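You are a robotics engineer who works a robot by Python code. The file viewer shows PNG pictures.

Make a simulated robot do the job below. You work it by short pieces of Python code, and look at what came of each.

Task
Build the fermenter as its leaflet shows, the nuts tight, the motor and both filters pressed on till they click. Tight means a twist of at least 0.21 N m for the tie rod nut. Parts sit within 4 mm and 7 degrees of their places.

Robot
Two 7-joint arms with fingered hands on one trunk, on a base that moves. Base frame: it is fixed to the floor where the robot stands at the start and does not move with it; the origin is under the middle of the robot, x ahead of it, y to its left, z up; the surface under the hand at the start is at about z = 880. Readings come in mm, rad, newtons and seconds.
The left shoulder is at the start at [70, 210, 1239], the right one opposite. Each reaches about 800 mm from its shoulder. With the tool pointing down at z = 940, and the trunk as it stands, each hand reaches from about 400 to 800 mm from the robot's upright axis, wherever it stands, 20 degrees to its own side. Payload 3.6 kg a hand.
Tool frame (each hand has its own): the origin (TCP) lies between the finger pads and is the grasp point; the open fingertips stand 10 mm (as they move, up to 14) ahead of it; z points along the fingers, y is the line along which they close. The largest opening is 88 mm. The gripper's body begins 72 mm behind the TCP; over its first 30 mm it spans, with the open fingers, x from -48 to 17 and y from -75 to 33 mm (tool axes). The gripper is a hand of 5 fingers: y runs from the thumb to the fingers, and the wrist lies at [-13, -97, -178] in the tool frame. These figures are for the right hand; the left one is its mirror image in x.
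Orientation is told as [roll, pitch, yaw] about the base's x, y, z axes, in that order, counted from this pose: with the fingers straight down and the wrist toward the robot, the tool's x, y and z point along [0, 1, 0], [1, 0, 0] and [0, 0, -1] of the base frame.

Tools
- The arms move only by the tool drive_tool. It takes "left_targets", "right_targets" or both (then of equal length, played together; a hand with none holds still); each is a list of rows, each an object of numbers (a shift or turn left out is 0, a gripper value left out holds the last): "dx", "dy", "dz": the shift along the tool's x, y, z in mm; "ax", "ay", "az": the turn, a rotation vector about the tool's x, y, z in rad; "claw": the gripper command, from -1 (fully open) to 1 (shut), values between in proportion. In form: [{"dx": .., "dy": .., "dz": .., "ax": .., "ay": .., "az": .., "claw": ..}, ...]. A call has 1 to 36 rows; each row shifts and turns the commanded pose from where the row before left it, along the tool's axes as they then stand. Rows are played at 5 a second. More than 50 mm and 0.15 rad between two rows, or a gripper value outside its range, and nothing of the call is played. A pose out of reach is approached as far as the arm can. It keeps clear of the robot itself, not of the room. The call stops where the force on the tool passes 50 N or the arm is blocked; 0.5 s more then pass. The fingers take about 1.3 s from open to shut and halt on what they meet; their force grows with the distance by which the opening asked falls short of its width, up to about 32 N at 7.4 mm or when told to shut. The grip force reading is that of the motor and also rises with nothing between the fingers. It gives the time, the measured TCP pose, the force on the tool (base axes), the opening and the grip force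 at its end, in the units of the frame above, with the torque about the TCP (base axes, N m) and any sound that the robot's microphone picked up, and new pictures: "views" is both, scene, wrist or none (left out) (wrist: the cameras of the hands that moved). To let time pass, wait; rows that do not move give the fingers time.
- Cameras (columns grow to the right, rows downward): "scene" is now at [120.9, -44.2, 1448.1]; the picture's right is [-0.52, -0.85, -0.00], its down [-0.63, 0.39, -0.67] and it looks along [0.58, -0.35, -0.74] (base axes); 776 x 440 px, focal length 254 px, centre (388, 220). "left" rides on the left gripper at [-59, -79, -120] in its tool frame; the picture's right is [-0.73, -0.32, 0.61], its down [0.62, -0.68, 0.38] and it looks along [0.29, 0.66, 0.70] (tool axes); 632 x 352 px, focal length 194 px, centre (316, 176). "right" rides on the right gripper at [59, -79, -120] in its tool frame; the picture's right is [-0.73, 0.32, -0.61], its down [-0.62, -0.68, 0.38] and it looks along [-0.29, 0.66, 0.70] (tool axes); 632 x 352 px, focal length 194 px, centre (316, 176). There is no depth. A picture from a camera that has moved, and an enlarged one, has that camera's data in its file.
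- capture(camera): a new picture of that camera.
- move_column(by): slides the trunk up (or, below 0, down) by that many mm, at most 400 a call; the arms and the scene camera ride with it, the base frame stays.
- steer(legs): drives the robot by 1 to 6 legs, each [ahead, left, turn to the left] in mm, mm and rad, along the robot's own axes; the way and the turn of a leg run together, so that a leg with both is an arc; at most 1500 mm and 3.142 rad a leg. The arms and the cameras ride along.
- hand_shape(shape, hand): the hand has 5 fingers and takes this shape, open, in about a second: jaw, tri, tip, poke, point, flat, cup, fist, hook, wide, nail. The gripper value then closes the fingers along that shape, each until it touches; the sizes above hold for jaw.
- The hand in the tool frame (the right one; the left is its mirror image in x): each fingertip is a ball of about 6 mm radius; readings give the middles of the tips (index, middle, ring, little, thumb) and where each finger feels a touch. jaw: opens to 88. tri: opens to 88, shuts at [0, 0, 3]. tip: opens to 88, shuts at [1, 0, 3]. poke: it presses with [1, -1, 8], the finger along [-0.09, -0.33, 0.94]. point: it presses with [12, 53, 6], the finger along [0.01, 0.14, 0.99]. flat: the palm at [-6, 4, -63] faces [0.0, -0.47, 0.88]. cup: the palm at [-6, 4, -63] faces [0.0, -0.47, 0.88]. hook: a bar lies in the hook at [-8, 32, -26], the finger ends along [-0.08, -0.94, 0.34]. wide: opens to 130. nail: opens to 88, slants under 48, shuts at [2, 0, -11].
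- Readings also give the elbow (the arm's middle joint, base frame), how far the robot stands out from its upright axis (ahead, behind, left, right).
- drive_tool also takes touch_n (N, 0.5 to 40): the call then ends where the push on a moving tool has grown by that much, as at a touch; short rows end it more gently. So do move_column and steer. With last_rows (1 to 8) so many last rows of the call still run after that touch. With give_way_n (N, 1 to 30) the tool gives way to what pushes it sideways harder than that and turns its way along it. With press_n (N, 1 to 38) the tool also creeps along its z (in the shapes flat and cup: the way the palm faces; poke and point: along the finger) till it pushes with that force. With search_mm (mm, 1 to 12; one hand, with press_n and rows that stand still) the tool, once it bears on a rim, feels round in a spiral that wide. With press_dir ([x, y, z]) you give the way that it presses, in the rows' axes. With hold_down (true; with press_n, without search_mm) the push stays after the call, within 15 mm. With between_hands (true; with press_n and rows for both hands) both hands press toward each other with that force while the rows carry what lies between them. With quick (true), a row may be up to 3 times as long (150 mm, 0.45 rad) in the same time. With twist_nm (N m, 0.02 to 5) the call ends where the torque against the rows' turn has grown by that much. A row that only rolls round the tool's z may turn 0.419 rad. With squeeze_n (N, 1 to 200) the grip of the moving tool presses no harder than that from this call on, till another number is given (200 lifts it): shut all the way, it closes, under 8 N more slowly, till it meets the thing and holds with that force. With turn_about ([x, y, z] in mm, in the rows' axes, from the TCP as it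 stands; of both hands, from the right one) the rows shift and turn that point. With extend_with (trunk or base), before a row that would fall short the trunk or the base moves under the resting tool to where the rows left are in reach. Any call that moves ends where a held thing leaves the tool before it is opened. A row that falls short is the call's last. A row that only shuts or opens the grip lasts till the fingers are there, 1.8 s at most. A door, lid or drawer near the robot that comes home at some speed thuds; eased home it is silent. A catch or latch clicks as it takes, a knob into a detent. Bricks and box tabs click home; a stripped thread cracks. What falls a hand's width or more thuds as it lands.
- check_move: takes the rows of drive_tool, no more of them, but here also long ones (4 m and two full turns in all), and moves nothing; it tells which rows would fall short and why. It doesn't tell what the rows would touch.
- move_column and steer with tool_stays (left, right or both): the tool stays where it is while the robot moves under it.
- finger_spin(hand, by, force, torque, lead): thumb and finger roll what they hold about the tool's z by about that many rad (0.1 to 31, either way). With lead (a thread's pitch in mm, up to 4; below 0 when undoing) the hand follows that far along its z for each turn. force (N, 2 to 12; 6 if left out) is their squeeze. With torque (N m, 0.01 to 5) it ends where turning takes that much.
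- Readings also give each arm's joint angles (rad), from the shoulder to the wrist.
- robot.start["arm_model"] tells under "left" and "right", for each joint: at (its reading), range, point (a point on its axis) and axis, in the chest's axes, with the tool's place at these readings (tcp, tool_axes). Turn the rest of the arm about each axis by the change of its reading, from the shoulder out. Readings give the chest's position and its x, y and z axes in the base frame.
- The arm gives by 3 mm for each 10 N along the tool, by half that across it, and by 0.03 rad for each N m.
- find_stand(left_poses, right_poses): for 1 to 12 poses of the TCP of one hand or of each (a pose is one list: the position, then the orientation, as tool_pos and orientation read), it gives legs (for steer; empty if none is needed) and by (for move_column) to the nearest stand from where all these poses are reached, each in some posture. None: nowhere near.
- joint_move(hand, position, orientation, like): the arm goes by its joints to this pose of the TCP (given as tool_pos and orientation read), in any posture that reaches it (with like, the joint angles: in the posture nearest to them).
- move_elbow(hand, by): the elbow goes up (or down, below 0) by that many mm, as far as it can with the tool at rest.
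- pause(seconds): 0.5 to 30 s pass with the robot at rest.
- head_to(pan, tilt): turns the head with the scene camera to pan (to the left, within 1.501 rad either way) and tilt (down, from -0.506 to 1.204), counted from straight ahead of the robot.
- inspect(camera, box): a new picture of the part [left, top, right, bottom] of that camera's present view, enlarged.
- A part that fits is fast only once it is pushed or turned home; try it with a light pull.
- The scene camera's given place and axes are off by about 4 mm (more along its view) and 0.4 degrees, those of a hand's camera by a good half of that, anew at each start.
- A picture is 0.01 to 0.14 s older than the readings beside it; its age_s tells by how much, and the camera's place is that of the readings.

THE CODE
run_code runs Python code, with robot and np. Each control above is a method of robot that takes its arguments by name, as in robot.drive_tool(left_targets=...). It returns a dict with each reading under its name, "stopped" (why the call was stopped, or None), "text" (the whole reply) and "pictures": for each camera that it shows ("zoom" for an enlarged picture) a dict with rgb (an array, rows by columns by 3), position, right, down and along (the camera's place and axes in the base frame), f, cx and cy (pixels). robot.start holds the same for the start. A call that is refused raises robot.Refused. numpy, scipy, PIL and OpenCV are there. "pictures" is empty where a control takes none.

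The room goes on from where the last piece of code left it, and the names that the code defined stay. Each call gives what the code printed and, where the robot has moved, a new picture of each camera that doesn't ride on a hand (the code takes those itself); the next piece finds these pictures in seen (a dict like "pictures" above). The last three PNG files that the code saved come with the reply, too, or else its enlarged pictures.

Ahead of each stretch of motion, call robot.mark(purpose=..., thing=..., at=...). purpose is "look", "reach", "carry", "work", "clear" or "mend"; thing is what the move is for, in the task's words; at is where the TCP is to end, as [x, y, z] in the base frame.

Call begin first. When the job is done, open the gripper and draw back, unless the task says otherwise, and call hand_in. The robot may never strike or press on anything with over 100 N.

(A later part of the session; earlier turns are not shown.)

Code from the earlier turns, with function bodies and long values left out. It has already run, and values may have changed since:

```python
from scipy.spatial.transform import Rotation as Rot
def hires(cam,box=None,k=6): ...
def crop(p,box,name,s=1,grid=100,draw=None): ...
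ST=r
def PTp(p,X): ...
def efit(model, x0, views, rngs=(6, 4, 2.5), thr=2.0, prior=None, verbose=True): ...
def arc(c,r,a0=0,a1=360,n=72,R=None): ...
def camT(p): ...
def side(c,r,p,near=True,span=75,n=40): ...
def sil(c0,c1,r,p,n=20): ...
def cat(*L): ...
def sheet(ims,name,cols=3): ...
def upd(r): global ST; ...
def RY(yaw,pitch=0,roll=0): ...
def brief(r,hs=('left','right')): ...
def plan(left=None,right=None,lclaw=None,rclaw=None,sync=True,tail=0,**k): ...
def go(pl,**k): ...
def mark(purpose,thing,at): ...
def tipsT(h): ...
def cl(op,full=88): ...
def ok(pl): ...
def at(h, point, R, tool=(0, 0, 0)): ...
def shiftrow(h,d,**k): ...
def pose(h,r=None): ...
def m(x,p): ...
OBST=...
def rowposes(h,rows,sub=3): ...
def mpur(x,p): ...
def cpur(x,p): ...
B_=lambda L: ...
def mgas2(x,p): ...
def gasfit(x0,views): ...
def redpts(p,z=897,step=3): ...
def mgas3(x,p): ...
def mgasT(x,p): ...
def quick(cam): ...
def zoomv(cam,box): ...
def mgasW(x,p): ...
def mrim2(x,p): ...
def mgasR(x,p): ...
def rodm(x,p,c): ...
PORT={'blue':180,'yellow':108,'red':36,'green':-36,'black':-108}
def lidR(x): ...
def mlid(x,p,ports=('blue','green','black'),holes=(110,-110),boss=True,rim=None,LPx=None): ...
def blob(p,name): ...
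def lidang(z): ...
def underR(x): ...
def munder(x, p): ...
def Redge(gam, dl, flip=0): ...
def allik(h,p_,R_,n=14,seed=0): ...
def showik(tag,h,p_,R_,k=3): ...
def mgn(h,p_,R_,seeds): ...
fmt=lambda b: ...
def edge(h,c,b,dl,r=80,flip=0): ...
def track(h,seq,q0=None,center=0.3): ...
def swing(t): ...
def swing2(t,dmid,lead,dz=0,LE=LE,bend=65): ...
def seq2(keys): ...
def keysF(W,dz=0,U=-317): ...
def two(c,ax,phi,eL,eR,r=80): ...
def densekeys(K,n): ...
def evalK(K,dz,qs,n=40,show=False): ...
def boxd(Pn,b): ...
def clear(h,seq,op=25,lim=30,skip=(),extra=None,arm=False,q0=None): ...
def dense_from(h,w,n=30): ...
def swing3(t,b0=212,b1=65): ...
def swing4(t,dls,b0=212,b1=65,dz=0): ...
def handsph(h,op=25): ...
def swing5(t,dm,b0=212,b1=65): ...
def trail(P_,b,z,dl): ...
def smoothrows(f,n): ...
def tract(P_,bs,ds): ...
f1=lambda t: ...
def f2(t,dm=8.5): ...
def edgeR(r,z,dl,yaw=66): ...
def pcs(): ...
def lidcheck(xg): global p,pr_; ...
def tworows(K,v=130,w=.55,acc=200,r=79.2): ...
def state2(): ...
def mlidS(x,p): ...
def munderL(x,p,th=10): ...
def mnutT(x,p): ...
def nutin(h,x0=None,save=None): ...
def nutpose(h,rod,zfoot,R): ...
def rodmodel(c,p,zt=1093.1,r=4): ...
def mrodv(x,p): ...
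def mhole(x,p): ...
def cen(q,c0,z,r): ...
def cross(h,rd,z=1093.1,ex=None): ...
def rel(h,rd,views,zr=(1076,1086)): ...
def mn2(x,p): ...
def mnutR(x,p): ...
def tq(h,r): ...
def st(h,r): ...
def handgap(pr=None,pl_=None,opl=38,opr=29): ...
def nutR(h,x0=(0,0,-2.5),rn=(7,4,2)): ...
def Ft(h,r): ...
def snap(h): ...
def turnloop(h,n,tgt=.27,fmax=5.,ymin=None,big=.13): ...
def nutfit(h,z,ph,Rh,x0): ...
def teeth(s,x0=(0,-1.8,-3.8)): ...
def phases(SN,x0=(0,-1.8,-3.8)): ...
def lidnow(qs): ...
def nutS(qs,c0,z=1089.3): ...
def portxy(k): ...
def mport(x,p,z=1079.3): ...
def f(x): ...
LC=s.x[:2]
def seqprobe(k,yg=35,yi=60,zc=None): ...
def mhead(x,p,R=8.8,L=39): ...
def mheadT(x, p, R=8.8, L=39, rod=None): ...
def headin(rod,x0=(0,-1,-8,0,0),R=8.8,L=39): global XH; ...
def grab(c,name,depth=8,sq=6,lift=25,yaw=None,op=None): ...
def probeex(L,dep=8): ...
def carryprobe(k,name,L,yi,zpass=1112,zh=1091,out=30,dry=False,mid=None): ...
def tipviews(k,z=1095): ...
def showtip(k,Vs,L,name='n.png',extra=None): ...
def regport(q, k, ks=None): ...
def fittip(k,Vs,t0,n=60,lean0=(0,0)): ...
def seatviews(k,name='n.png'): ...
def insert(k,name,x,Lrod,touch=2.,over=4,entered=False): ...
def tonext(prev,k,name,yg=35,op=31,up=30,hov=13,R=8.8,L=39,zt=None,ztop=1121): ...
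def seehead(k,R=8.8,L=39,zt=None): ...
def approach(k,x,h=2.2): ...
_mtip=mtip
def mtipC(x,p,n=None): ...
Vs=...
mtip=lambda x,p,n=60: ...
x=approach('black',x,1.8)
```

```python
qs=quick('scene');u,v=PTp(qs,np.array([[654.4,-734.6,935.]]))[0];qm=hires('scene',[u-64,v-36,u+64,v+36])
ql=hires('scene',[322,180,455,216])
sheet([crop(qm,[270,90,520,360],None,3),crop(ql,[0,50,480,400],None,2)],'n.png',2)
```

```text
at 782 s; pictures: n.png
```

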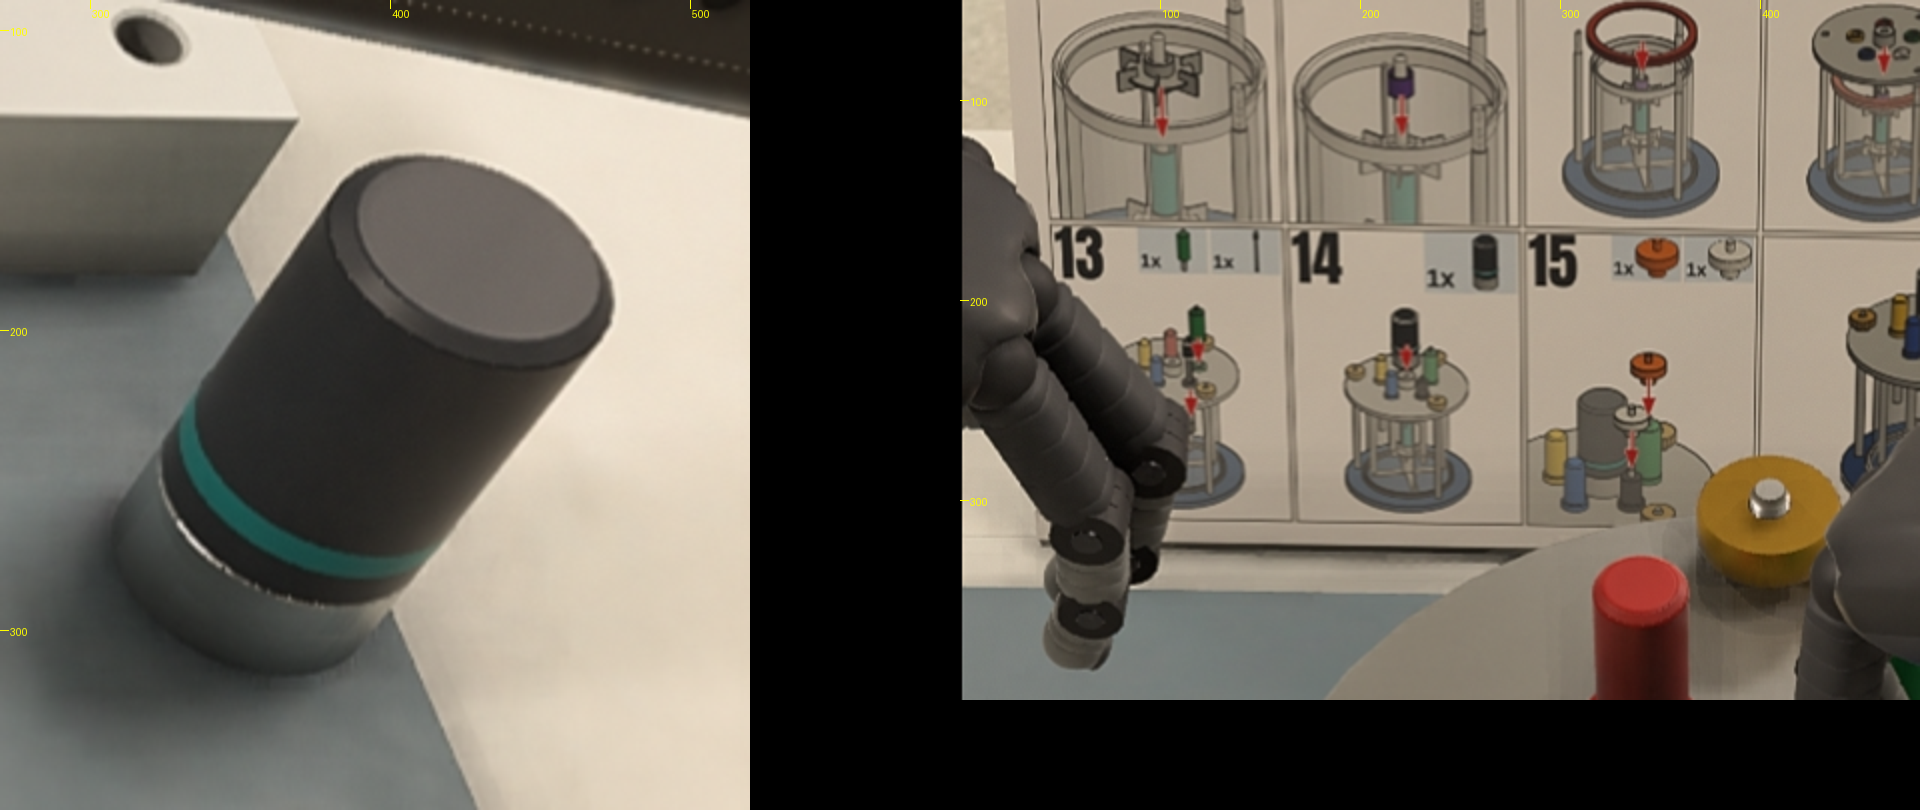

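```python
OBST['hblack']=(*portxy('black'),9,1073,1106);OBST['bblack']=(*portxy('black'),3.5,1073,1115)
p0,R0=pose('right');g=(np.array([653.,-734.,977.5+14]),RY(28))
w=[(p0+[0,0,24],R0,10),(p0+[-4,-30,52],R0,25),(np.array([620,-620,1120.]),RY(38),60),(g[0]+[0,0,45],g[1],25),g]
pl=plan(right=w,rclaw=lambda i,n:cl(23) if i<5 else cl(min(56,23+(i-4)*6)),v=230,w=.6,acc=450);pl['right_targets']=[dict(claw=cl(23))]+pl['right_targets']
good=ok(pl);ps=rowposes('right',pl['right_targets'],2);clear('right',ps[:14],23,15);clear('right',ps[14:],56,25)
def mmot(x,p,R=21,L=89):
    c=np.array(x[:3]);return cat(side(c-[0,0,3],R,p,False,80,20),arc(c,R-3,0,360,24),sil(c-[0,0,L-22],c-[0,0,6],R,p,12))
if good:
    mark('reach','motor',g[0]-[0,0,26]);r=go(pl)
    q=hires('right',[200,150,372,310]);x=efit(mmot,[653,-734,977.5],[q],rngs=(16,8,4,2),prior=[3,3,2],thr=1)
    qs=quick('scene');u,v=PTp(qs,np.array([[*LC,1090.]]))[0];qs=hires('scene',[u-64,v-45,u+64,v+45])
    sheet([crop(q,[0,0,1032,960],None,.8,draw=[(PTp(q,mmot(x,q)[0]),(255,0,255)),(PTp(q,tipsT('right')),(0,255,0))]),crop(qs,[0,0,774,540],None,1)],'n.png',2)
```

```text
right clear {'rodC': (12.0, 2, [0.0, -18.0, 2.0]), 'lid': (12.8, 2, [-8.0, 18.0, 3.0]), 'boss': (6.7, 2, [0.0, 18.0, 2.0]), 'nutC': (3.3, 0, [0.0, -18.0, 2.0]), 'hgreen': (3.0, 0, [-8.0, 38.0, -27.0]), 'bgreen': (7.8, 2, [-24.0, 16.0, -39.0]), 'hblack': (0.5, 3, [0.0, 18.0, 2.0]), 'bblack': (4.4, 5, [0.0, 18.0, 2.0])} of 14 
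right clear {'motor': (9.7, 16, [-8.0, 34.0, 3.0])} of 17 
t 787.1 stopped: None
  right [ 650.95 -734.47  989.05] [ 0.24 -0.06 27.99] F [-0.18 -0.47  0.8 ] M [ 0.02  0.01 -0.01] w 57.7 gf 0.1 q [ 1.13  1.17 -1.46  1.28  1.85 -0.65 -0.59]
  > right joints allow a turn about the tool's z of: [0.175, -0.873]
  n 61 inl 0.93 med 0.34 [ 652.84 -734.04  977.62]
at 787 s; pictures: scene, n.png
```

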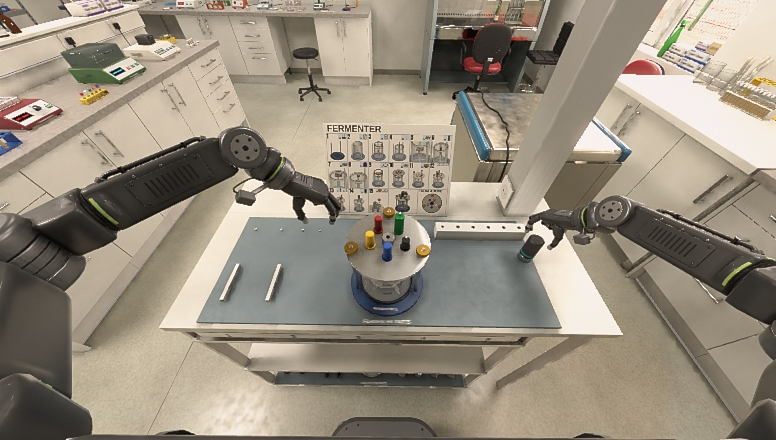

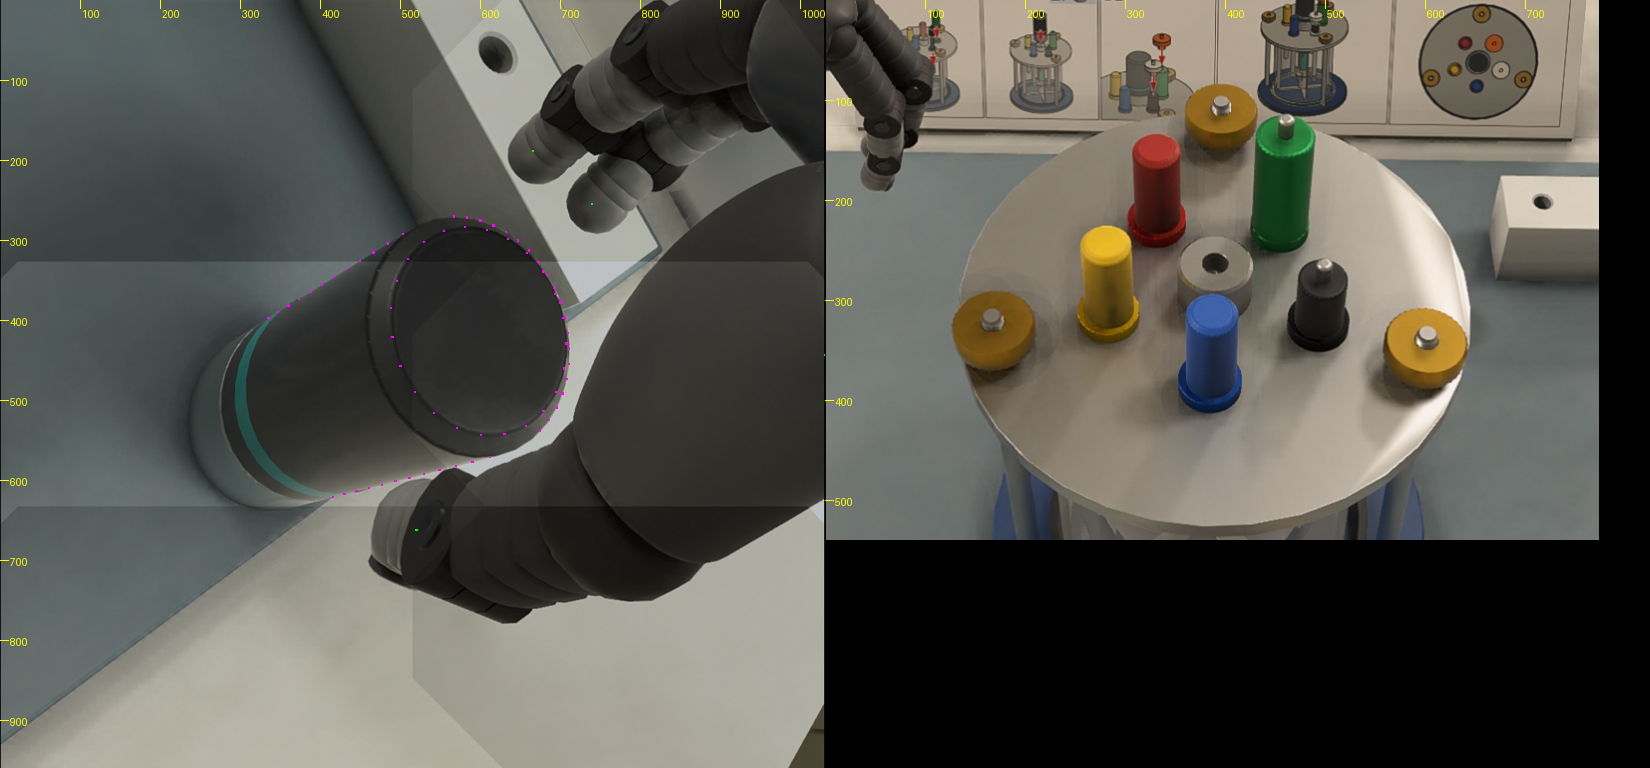

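```python
r=grab([653.0,-734.05,977.6],'motor',depth=11,sq=15)
def mmotT(x,p,R=21):
    h=p['cam'];ph,Rh=pose(h);Ri=Rh@Rot.from_rotvec([x[3],x[4],0]).as_matrix();c=ph+Rh@x[:3];ax=Ri[:,2];v=Ri.T@(camT(p)-c);a0=np.degrees(np.arctan2(v[1],v[0]))
    s=sil(c+ax*25,c+ax*66,R,p,10)
    return cat(arc(c,R-3,a0-60,a0+170,24,Ri),arc(c+ax*3,R,a0+90,a0+200,12,Ri),s,arc(c+ax*88.5,R-.2,a0-60,a0+60,14,Ri))
def motin(x0):
    global XM
    q=hires('right',[205,160,372,300]);XM=efit(mmotT,x0,[q],rngs=(14,8,4,2),prior=[2,2,1.5,.05,.05],thr=1);print('lean',np.degrees(XM[3:]),ST['right_touch'])
    return crop(q,[0,0,1002,840],None,.9,draw=[(PTp(q,mmotT(XM,q)[0]),(255,0,255)),(PTp(q,tipsT('right')),(0,255,0))])
sheet([motin([0,-1,-11,0,0])],'n.png')
```

```text
t 788.7 stopped: None
  right [ 654.14 -730.96  966.66] [ 0.2  -0.11 28.15] F [ 0.87 -0.48  0.4 ] M [0.   0.   0.02] w 57.7 gf 0.2 q [ 1.08  1.13 -1.45  1.23  1.88 -0.62 -0.64]
  > right joints allow a turn about the tool's z of: [0.175, -0.698]
  tq -0.000 F [ 0.1  1.1 -1.1] w 33.6 gf 10.2 yaw 28.1 [[7.4, 21.4, 4.1], [-7.3, 20.7, 2.4], [-20.7, -4.8, -49.2], [0.7, -27.4, 1.9]] None
  tq -0.010 F [ 0.5 -0.1  3.3] w 32.7 gf 14.5 yaw 28.0 [[7.9, 20.1, 2.9], [-7.3, 20.7, 2.4], [-20.9, -4.6, -55.8], [-1.2, -26.7, 2.1]] None
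  n 59 inl 0.92 med 0.22 [ -1.33  -2.43 -11.02  -0.     0.  ]
lean [-0.21  0.26] [[6.1, 16.7, 2.6], [-6.3, 17.0, 2.2], None, None, [-0.7, -22.5, 1.7]]
at 792 s; pictures: scene, n.png
```

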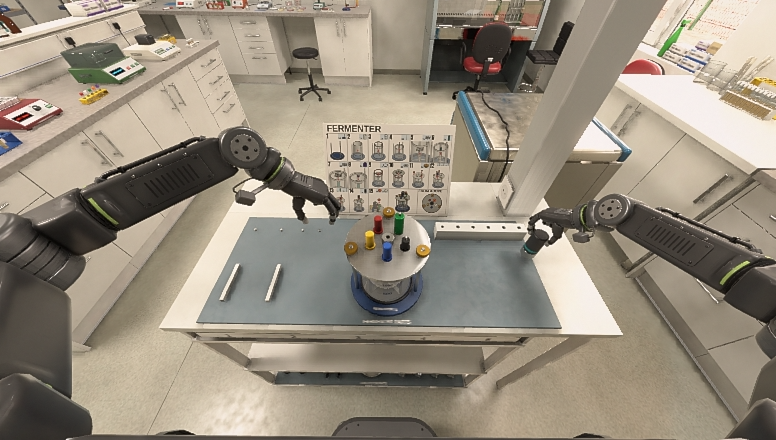

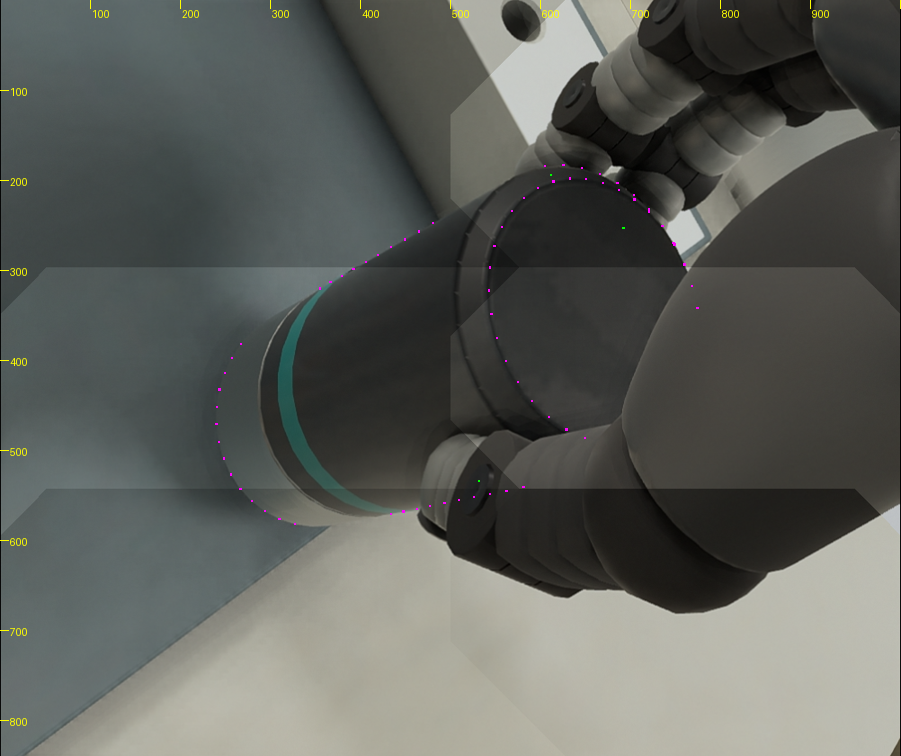

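```python
p0,R0=pose('right');foot=XM[:3]+Rot.from_rotvec([XM[3],XM[4],0]).as_matrix()[:,2]*89
g=at('right',[*LC,1103.5],RY(50),foot);zc=1153+foot[2]
w=[(p0+[0,0,90],R0,40),(np.array([610,-600,zc]),RY(38),70),(np.array([g[0][0],g[0][1]-2,zc+2]),RY(50),22),g]
pl=plan(right=w,v=190,w=.5,acc=320);good=ok(pl);print(len(pl['right_targets']))
ex=np.array([[foot[0]+15*np.cos(a),foot[1]+15*np.sin(a),z,6] for a in np.arange(0,6.28,.39) for z in (20,40,60,72)])
clear('right',pl,36,16,extra=ex,arm=True,skip=('motor',))
def regring(q,ks,d0=(0,0)):
    q=dict(q);m=lambda x,p:cat(*[cat(side(np.array([*(portxy(j)+x),1073.6]),11.3,p,True,65,14),side(np.array([*(portxy(j)+x),1078.9]),11.3,p,True,65,10)) for j in ks])
    x=efit(m,d0,[q],rngs=(6,4,2),prior=[3,3],thr=1);d=PTp(q,np.array([[*(LC+x),1079.3]]))[0]-PTp(q,np.array([[*LC,1079.3]]))[0];q['cx']+=d[0];q['cy']+=d[1];return q
def mmotW(x,p):
    t=np.array(x[:3]);ax=np.array([x[3],x[4],1.]);ax/=np.linalg.norm(ax);v=camT(p)-t;a0=np.degrees(np.arctan2(v[1],v[0]));Ri=Rot.from_rotvec([-x[4],x[3],0]).as_matrix()
    return cat(sil(t+ax*3,t+ax*66,21,p,20),arc(t+ax*.5,20.8,a0-70,a0+70,20,Ri),arc(t+ax*TZ[0],21,a0-70,a0+70,16,Ri))
TZ=[27.]
def motviews():
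    Vs=[]
    for cam,(a,b) in (('scene',(64,52)),('left',(66,66)),('right',(70,62))):
        q=quick(cam);u,v=PTp(q,np.array([[*LC,1110 if cam!='right' else 1100]]))[0];Vs.append(hires(cam,[u-a,v-b,u+a,v+b]))
    return [regring(Vs[0],('blue','yellow','black')),regring(Vs[1],('blue','yellow','red'),(1.4,1.8)),regring(Vs[2],('blue','black'))]
def showmot(Vr,x):
    sheet([crop(q,[0,0,q['rgb'].shape[1],q['rgb'].shape[0]],None,1.1,50,draw=[(PTp(q,mmotW(x,q)[0]),(255,0,255)),(PTp(q,cat(arc([*LC,1093.1],14,n=30),*[side(np.array([*portxy(j),1073.6]),11.3,q,True,65,10) for j in PORT])[0]),(0,255,0))]) for q in Vr],'n.png',2)
if good:
    mark('carry','motor',g[0]);r=go(pl);OBST.pop('motor')
    motin(XM).save('m.png');Vr=motviews();ph,Rh=pose('right');Ri=Rh@Rot.from_rotvec([XM[3],XM[4],0]).as_matrix();t0=ph+Rh@XM[:3]+Ri[:,2]*89-[0,0,1.5];print(t0,LC)
    showmot(Vr,[*t0,*-Ri[:2,2]])
```

```text
20
right clear {'boss': (9.5, 40, [14.0, -3.0, 72.0]), 'hblue': (11.3, 40, [9.0, -13.0, 72.0]), 'hyellow': (11.4, 40, [10.0, 8.0, 72.0]), 'hred': (11.1, 40, [-6.0, 12.0, 72.0]), 'hgreen': (8.7, 37, [-16.0, -2.0, 72.0]), 'bgreen': (13.8, 35, [-16.0, -2.0, 72.0]), 'hblack': (11.4, 40, [-7.0, -16.0, 72.0])} of 41 ik err 0 margin 0.31
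t 797.0 stopped: None
  right [ 563.54 -313.73 1180.53] [-0.21  0.35 50.12] F [ 0.26 -0.55 -2.5 ] M [ 0.01  0.   -0.02] w 32.6 gf 14.6 q [ 1.58  0.61 -1.48  1.99  1.27 -1.1   0.58]
  > right_touch: [[5.7, 16.8, 3.2], [-6.8, 16.9, 2.5], -, -, [-1.1, -23.0, 2.2]]
  > right joints allow a turn about the tool's z of: [2.094, -1.571]
  n 63 inl 0.92 med 0.25 [ -1.66  -2.26 -10.92  -0.     0.01]
lean [-0.11  0.39] [[5.7, 16.8, 3.2], [-6.8, 16.9, 2.5], None, None, [-1.1, -23.0, 2.2]]
  n 69 inl 0.97 med 0.24 [-0.1  0. ]
  n 66 inl 0.98 med 0.25 [1.45 0.36]
  n 47 inl 1.00 med 0.27 [ 0.2  -0.75]
[ 562.93 -316.55 1100.97] [ 562.93 -316.13]
at 797 s; pictures: scene, m.png, n.png
```

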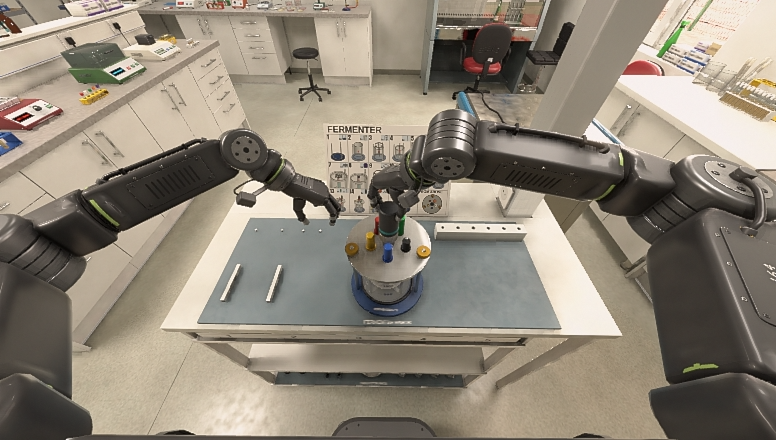

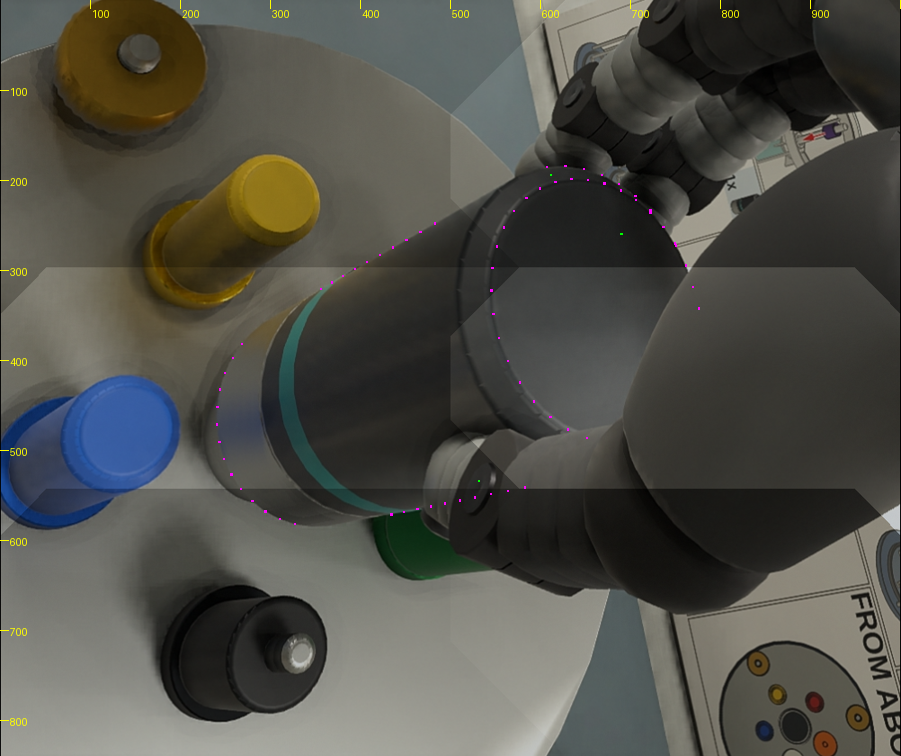

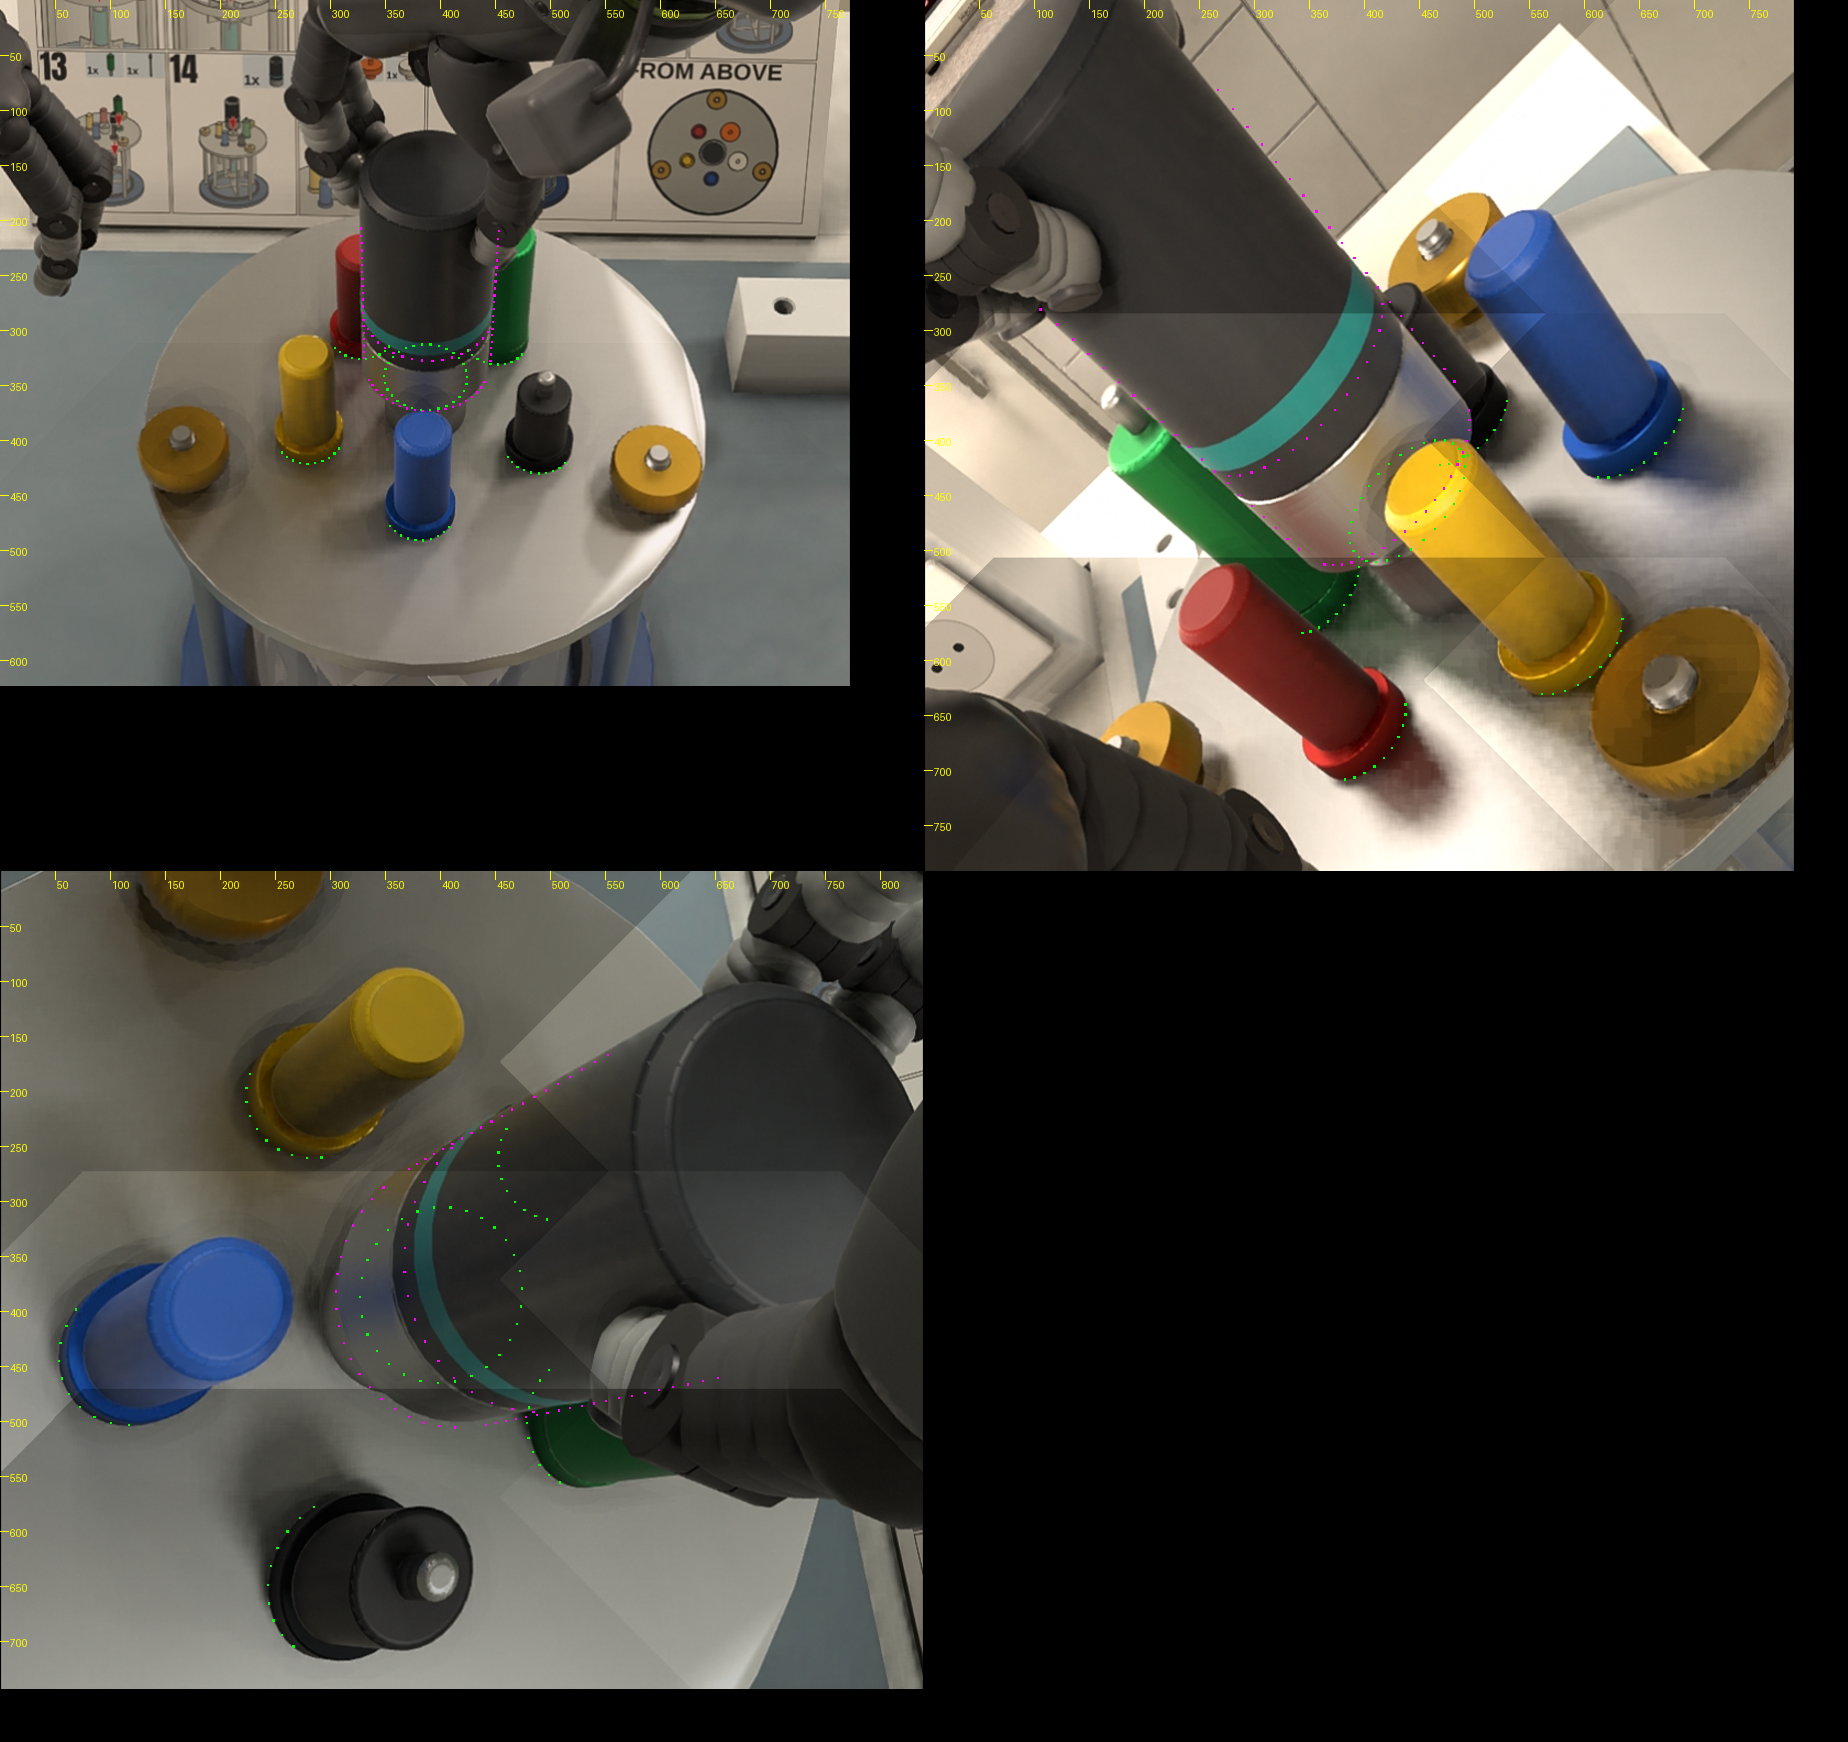

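```python
TZ=[22.]
x=efit(mmotW,[564.3,-315.6,1101,0,0],Vr,rngs=(10,6,3,2),prior=[3,3,3,.03,.03],thr=1);print(x[:2]-LC,x[2]-1093.1,np.degrees(x[3:]))
showmot(Vr,x)
```

```text
n 206 inl 0.87 med 0.31 [ 563.6  -315.72 1099.97    0.     -0.  ]
[0.67 0.42] 6.869453773301757 [ 0.03 -0.08]
at 797 s; pictures: n.png
```

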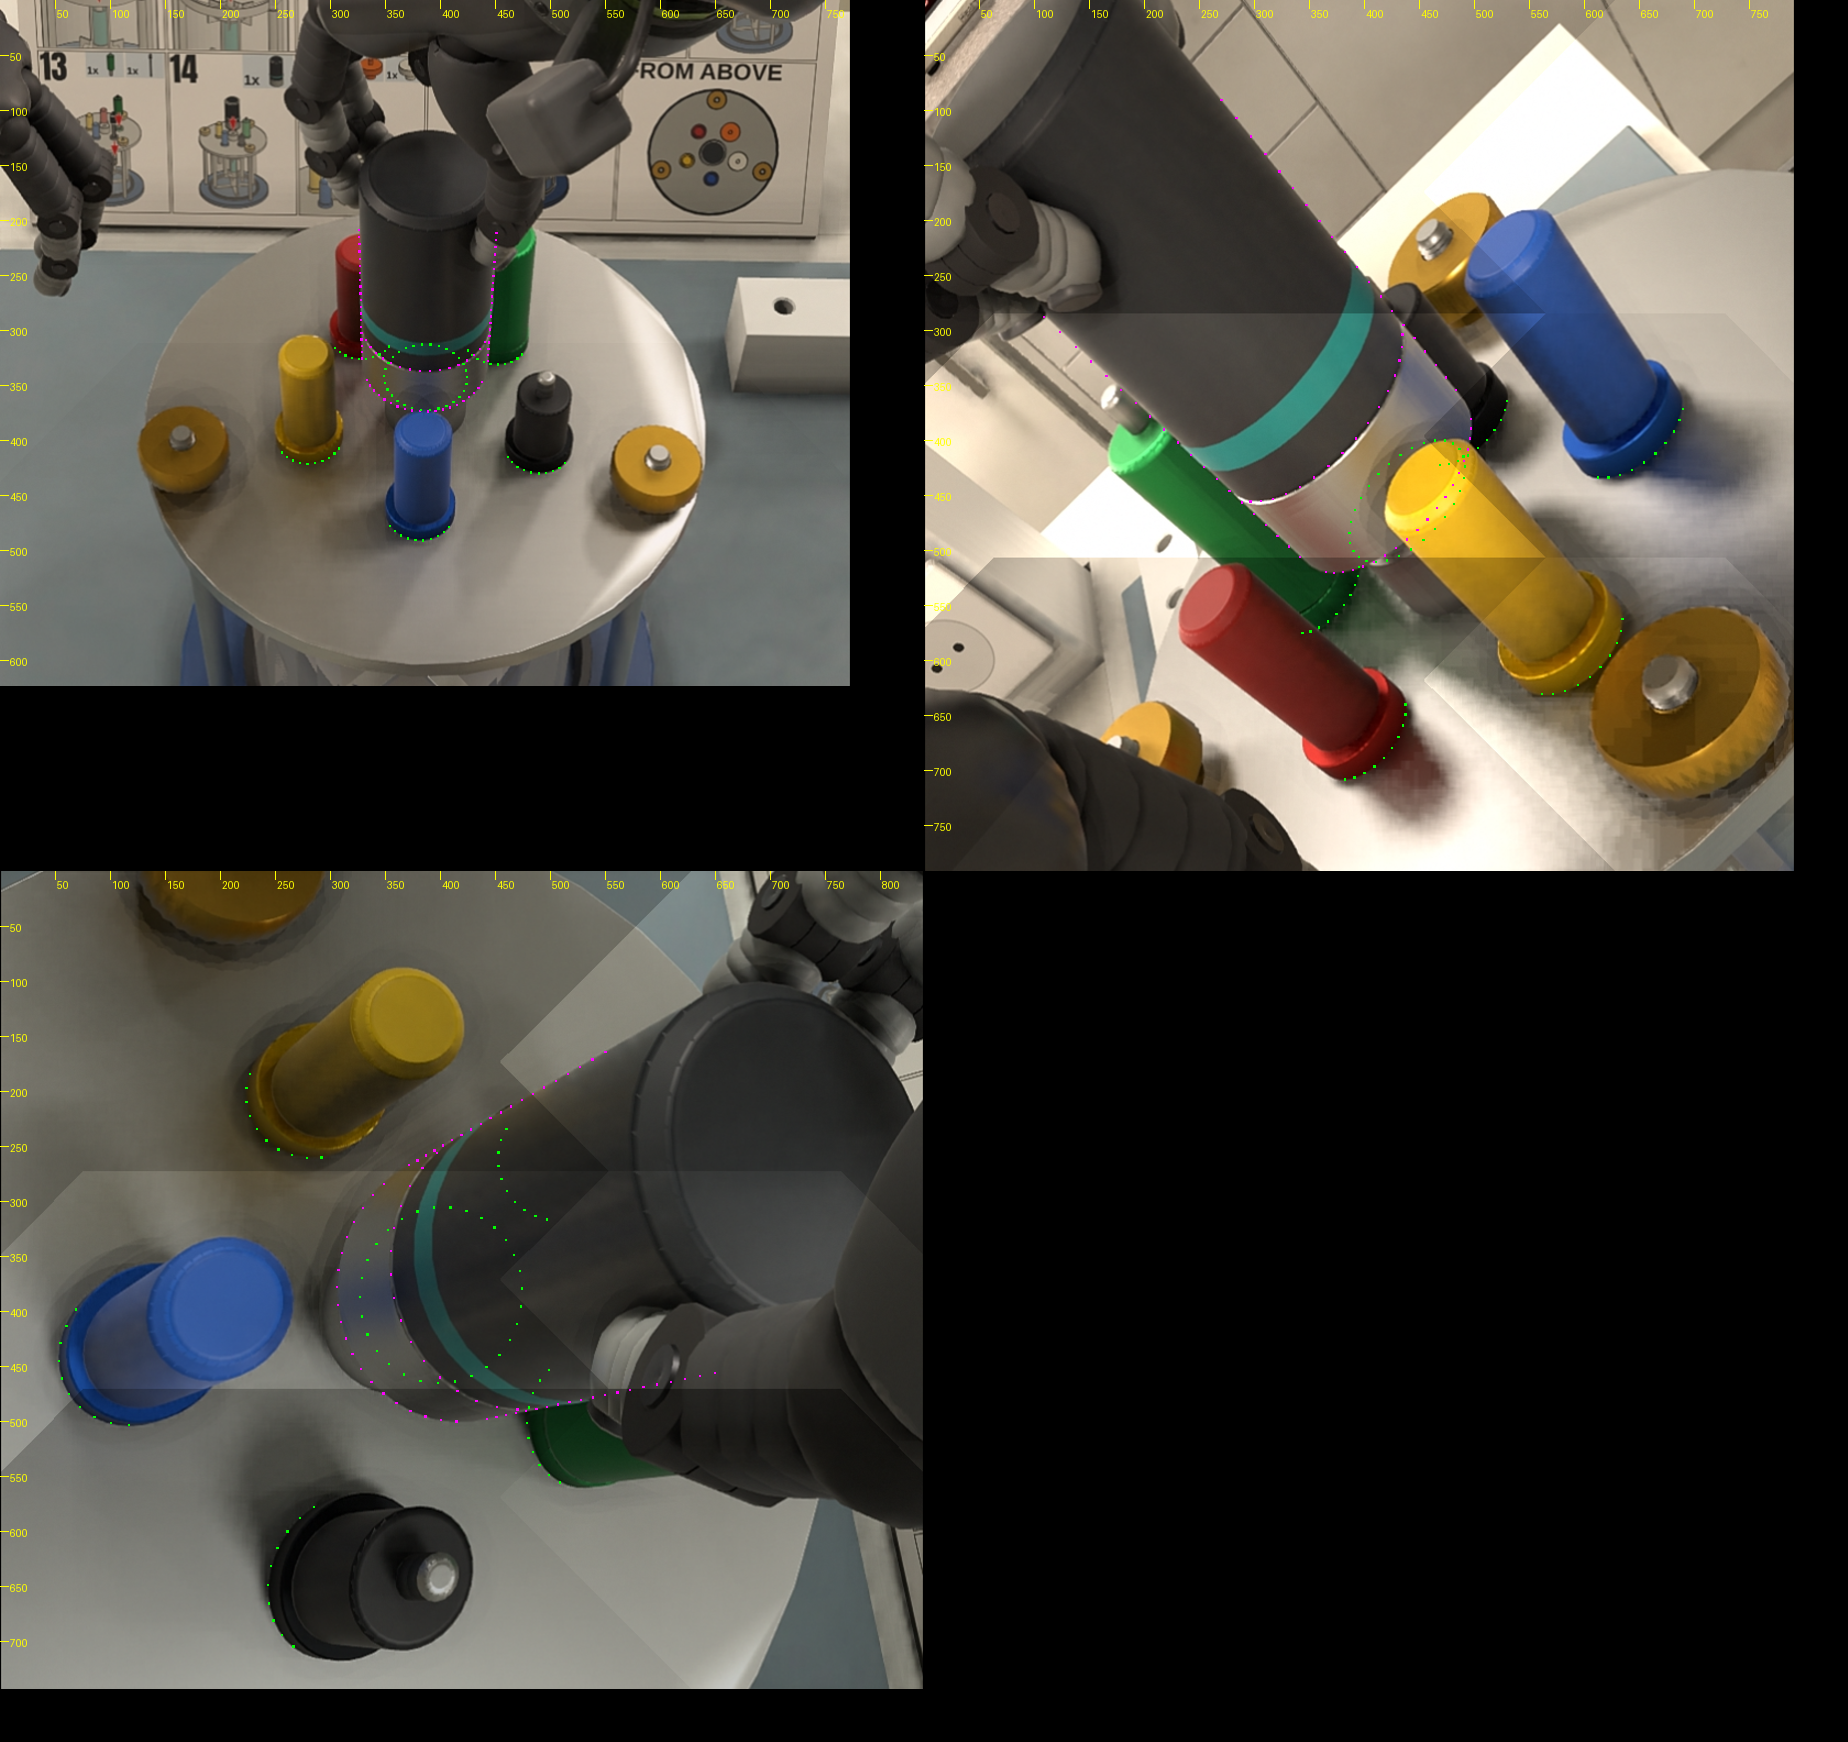

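```python
p0,R0=pose('right');d=LC-x[:2]
mark('carry','motor',p0+[*d,-26.5])
rows=[shiftrow('right',[*d,-1.5])]+[shiftrow('right',[0,0,-1.8]) for _ in range(15)]
r=upd(robot.drive_tool(right_targets=rows,touch_n=5));brief(r,['right']);print('went',p0[2]-pose('right')[0][2])
im=motin(XM);Vr=motviews();x=efit(mmotW,[*LC,x[2]-(p0[2]-pose('right')[0][2]),0,0],Vr,rngs=(12,6,3,2),prior=[3,3,3,.03,.03],thr=1);print(x[:2]-LC,'gap to lid',x[2]-1073.5,np.degrees(x[3:]));showmot(Vr,x)
```

```text
t 800.8 stopped: None
  right [ 563.26 -315.68 1153.47] [-0.15  0.2  50.13] F [0.78 1.26 1.3 ] M [ 0.04  0.   -0.01] w 32.1 gf 14.3 q [ 1.52  0.62 -1.51  2.    1.2  -1.07  0.59]
  > right_touch: [[6.5, 16.8, 2.7], [-6.1, 17.4, 2.9], -, -, [-0.4, -23.5, 2.1]]
  > right joints allow a turn about the tool's z of: [2.269, -1.745]
went 27.054793633695
  n 58 inl 0.91 med 0.38 [ -1.16  -2.22 -11.23  -0.01  -0.  ]
lean [-0.54 -0.14] [[6.5, 16.8, 2.7], [-6.1, 17.4, 2.9], None, None, [-0.4, -23.5, 2.1]]
  n 67 inl 0.97 med 0.25 [-0.19  0.01]
  n 61 inl 0.97 med 0.26 [1.42 0.49]
  n 36 inl 0.81 med 0.57 [ 0.04 -0.03]
  n 179 inl 0.88 med 0.36 [ 563.03 -316.86 1073.87   -0.01    0.  ]
[ 0.09 -0.73] gap to lid 0.3691749207284829 [-0.8  0.1]
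at 801 s; pictures: scene, n.png
```

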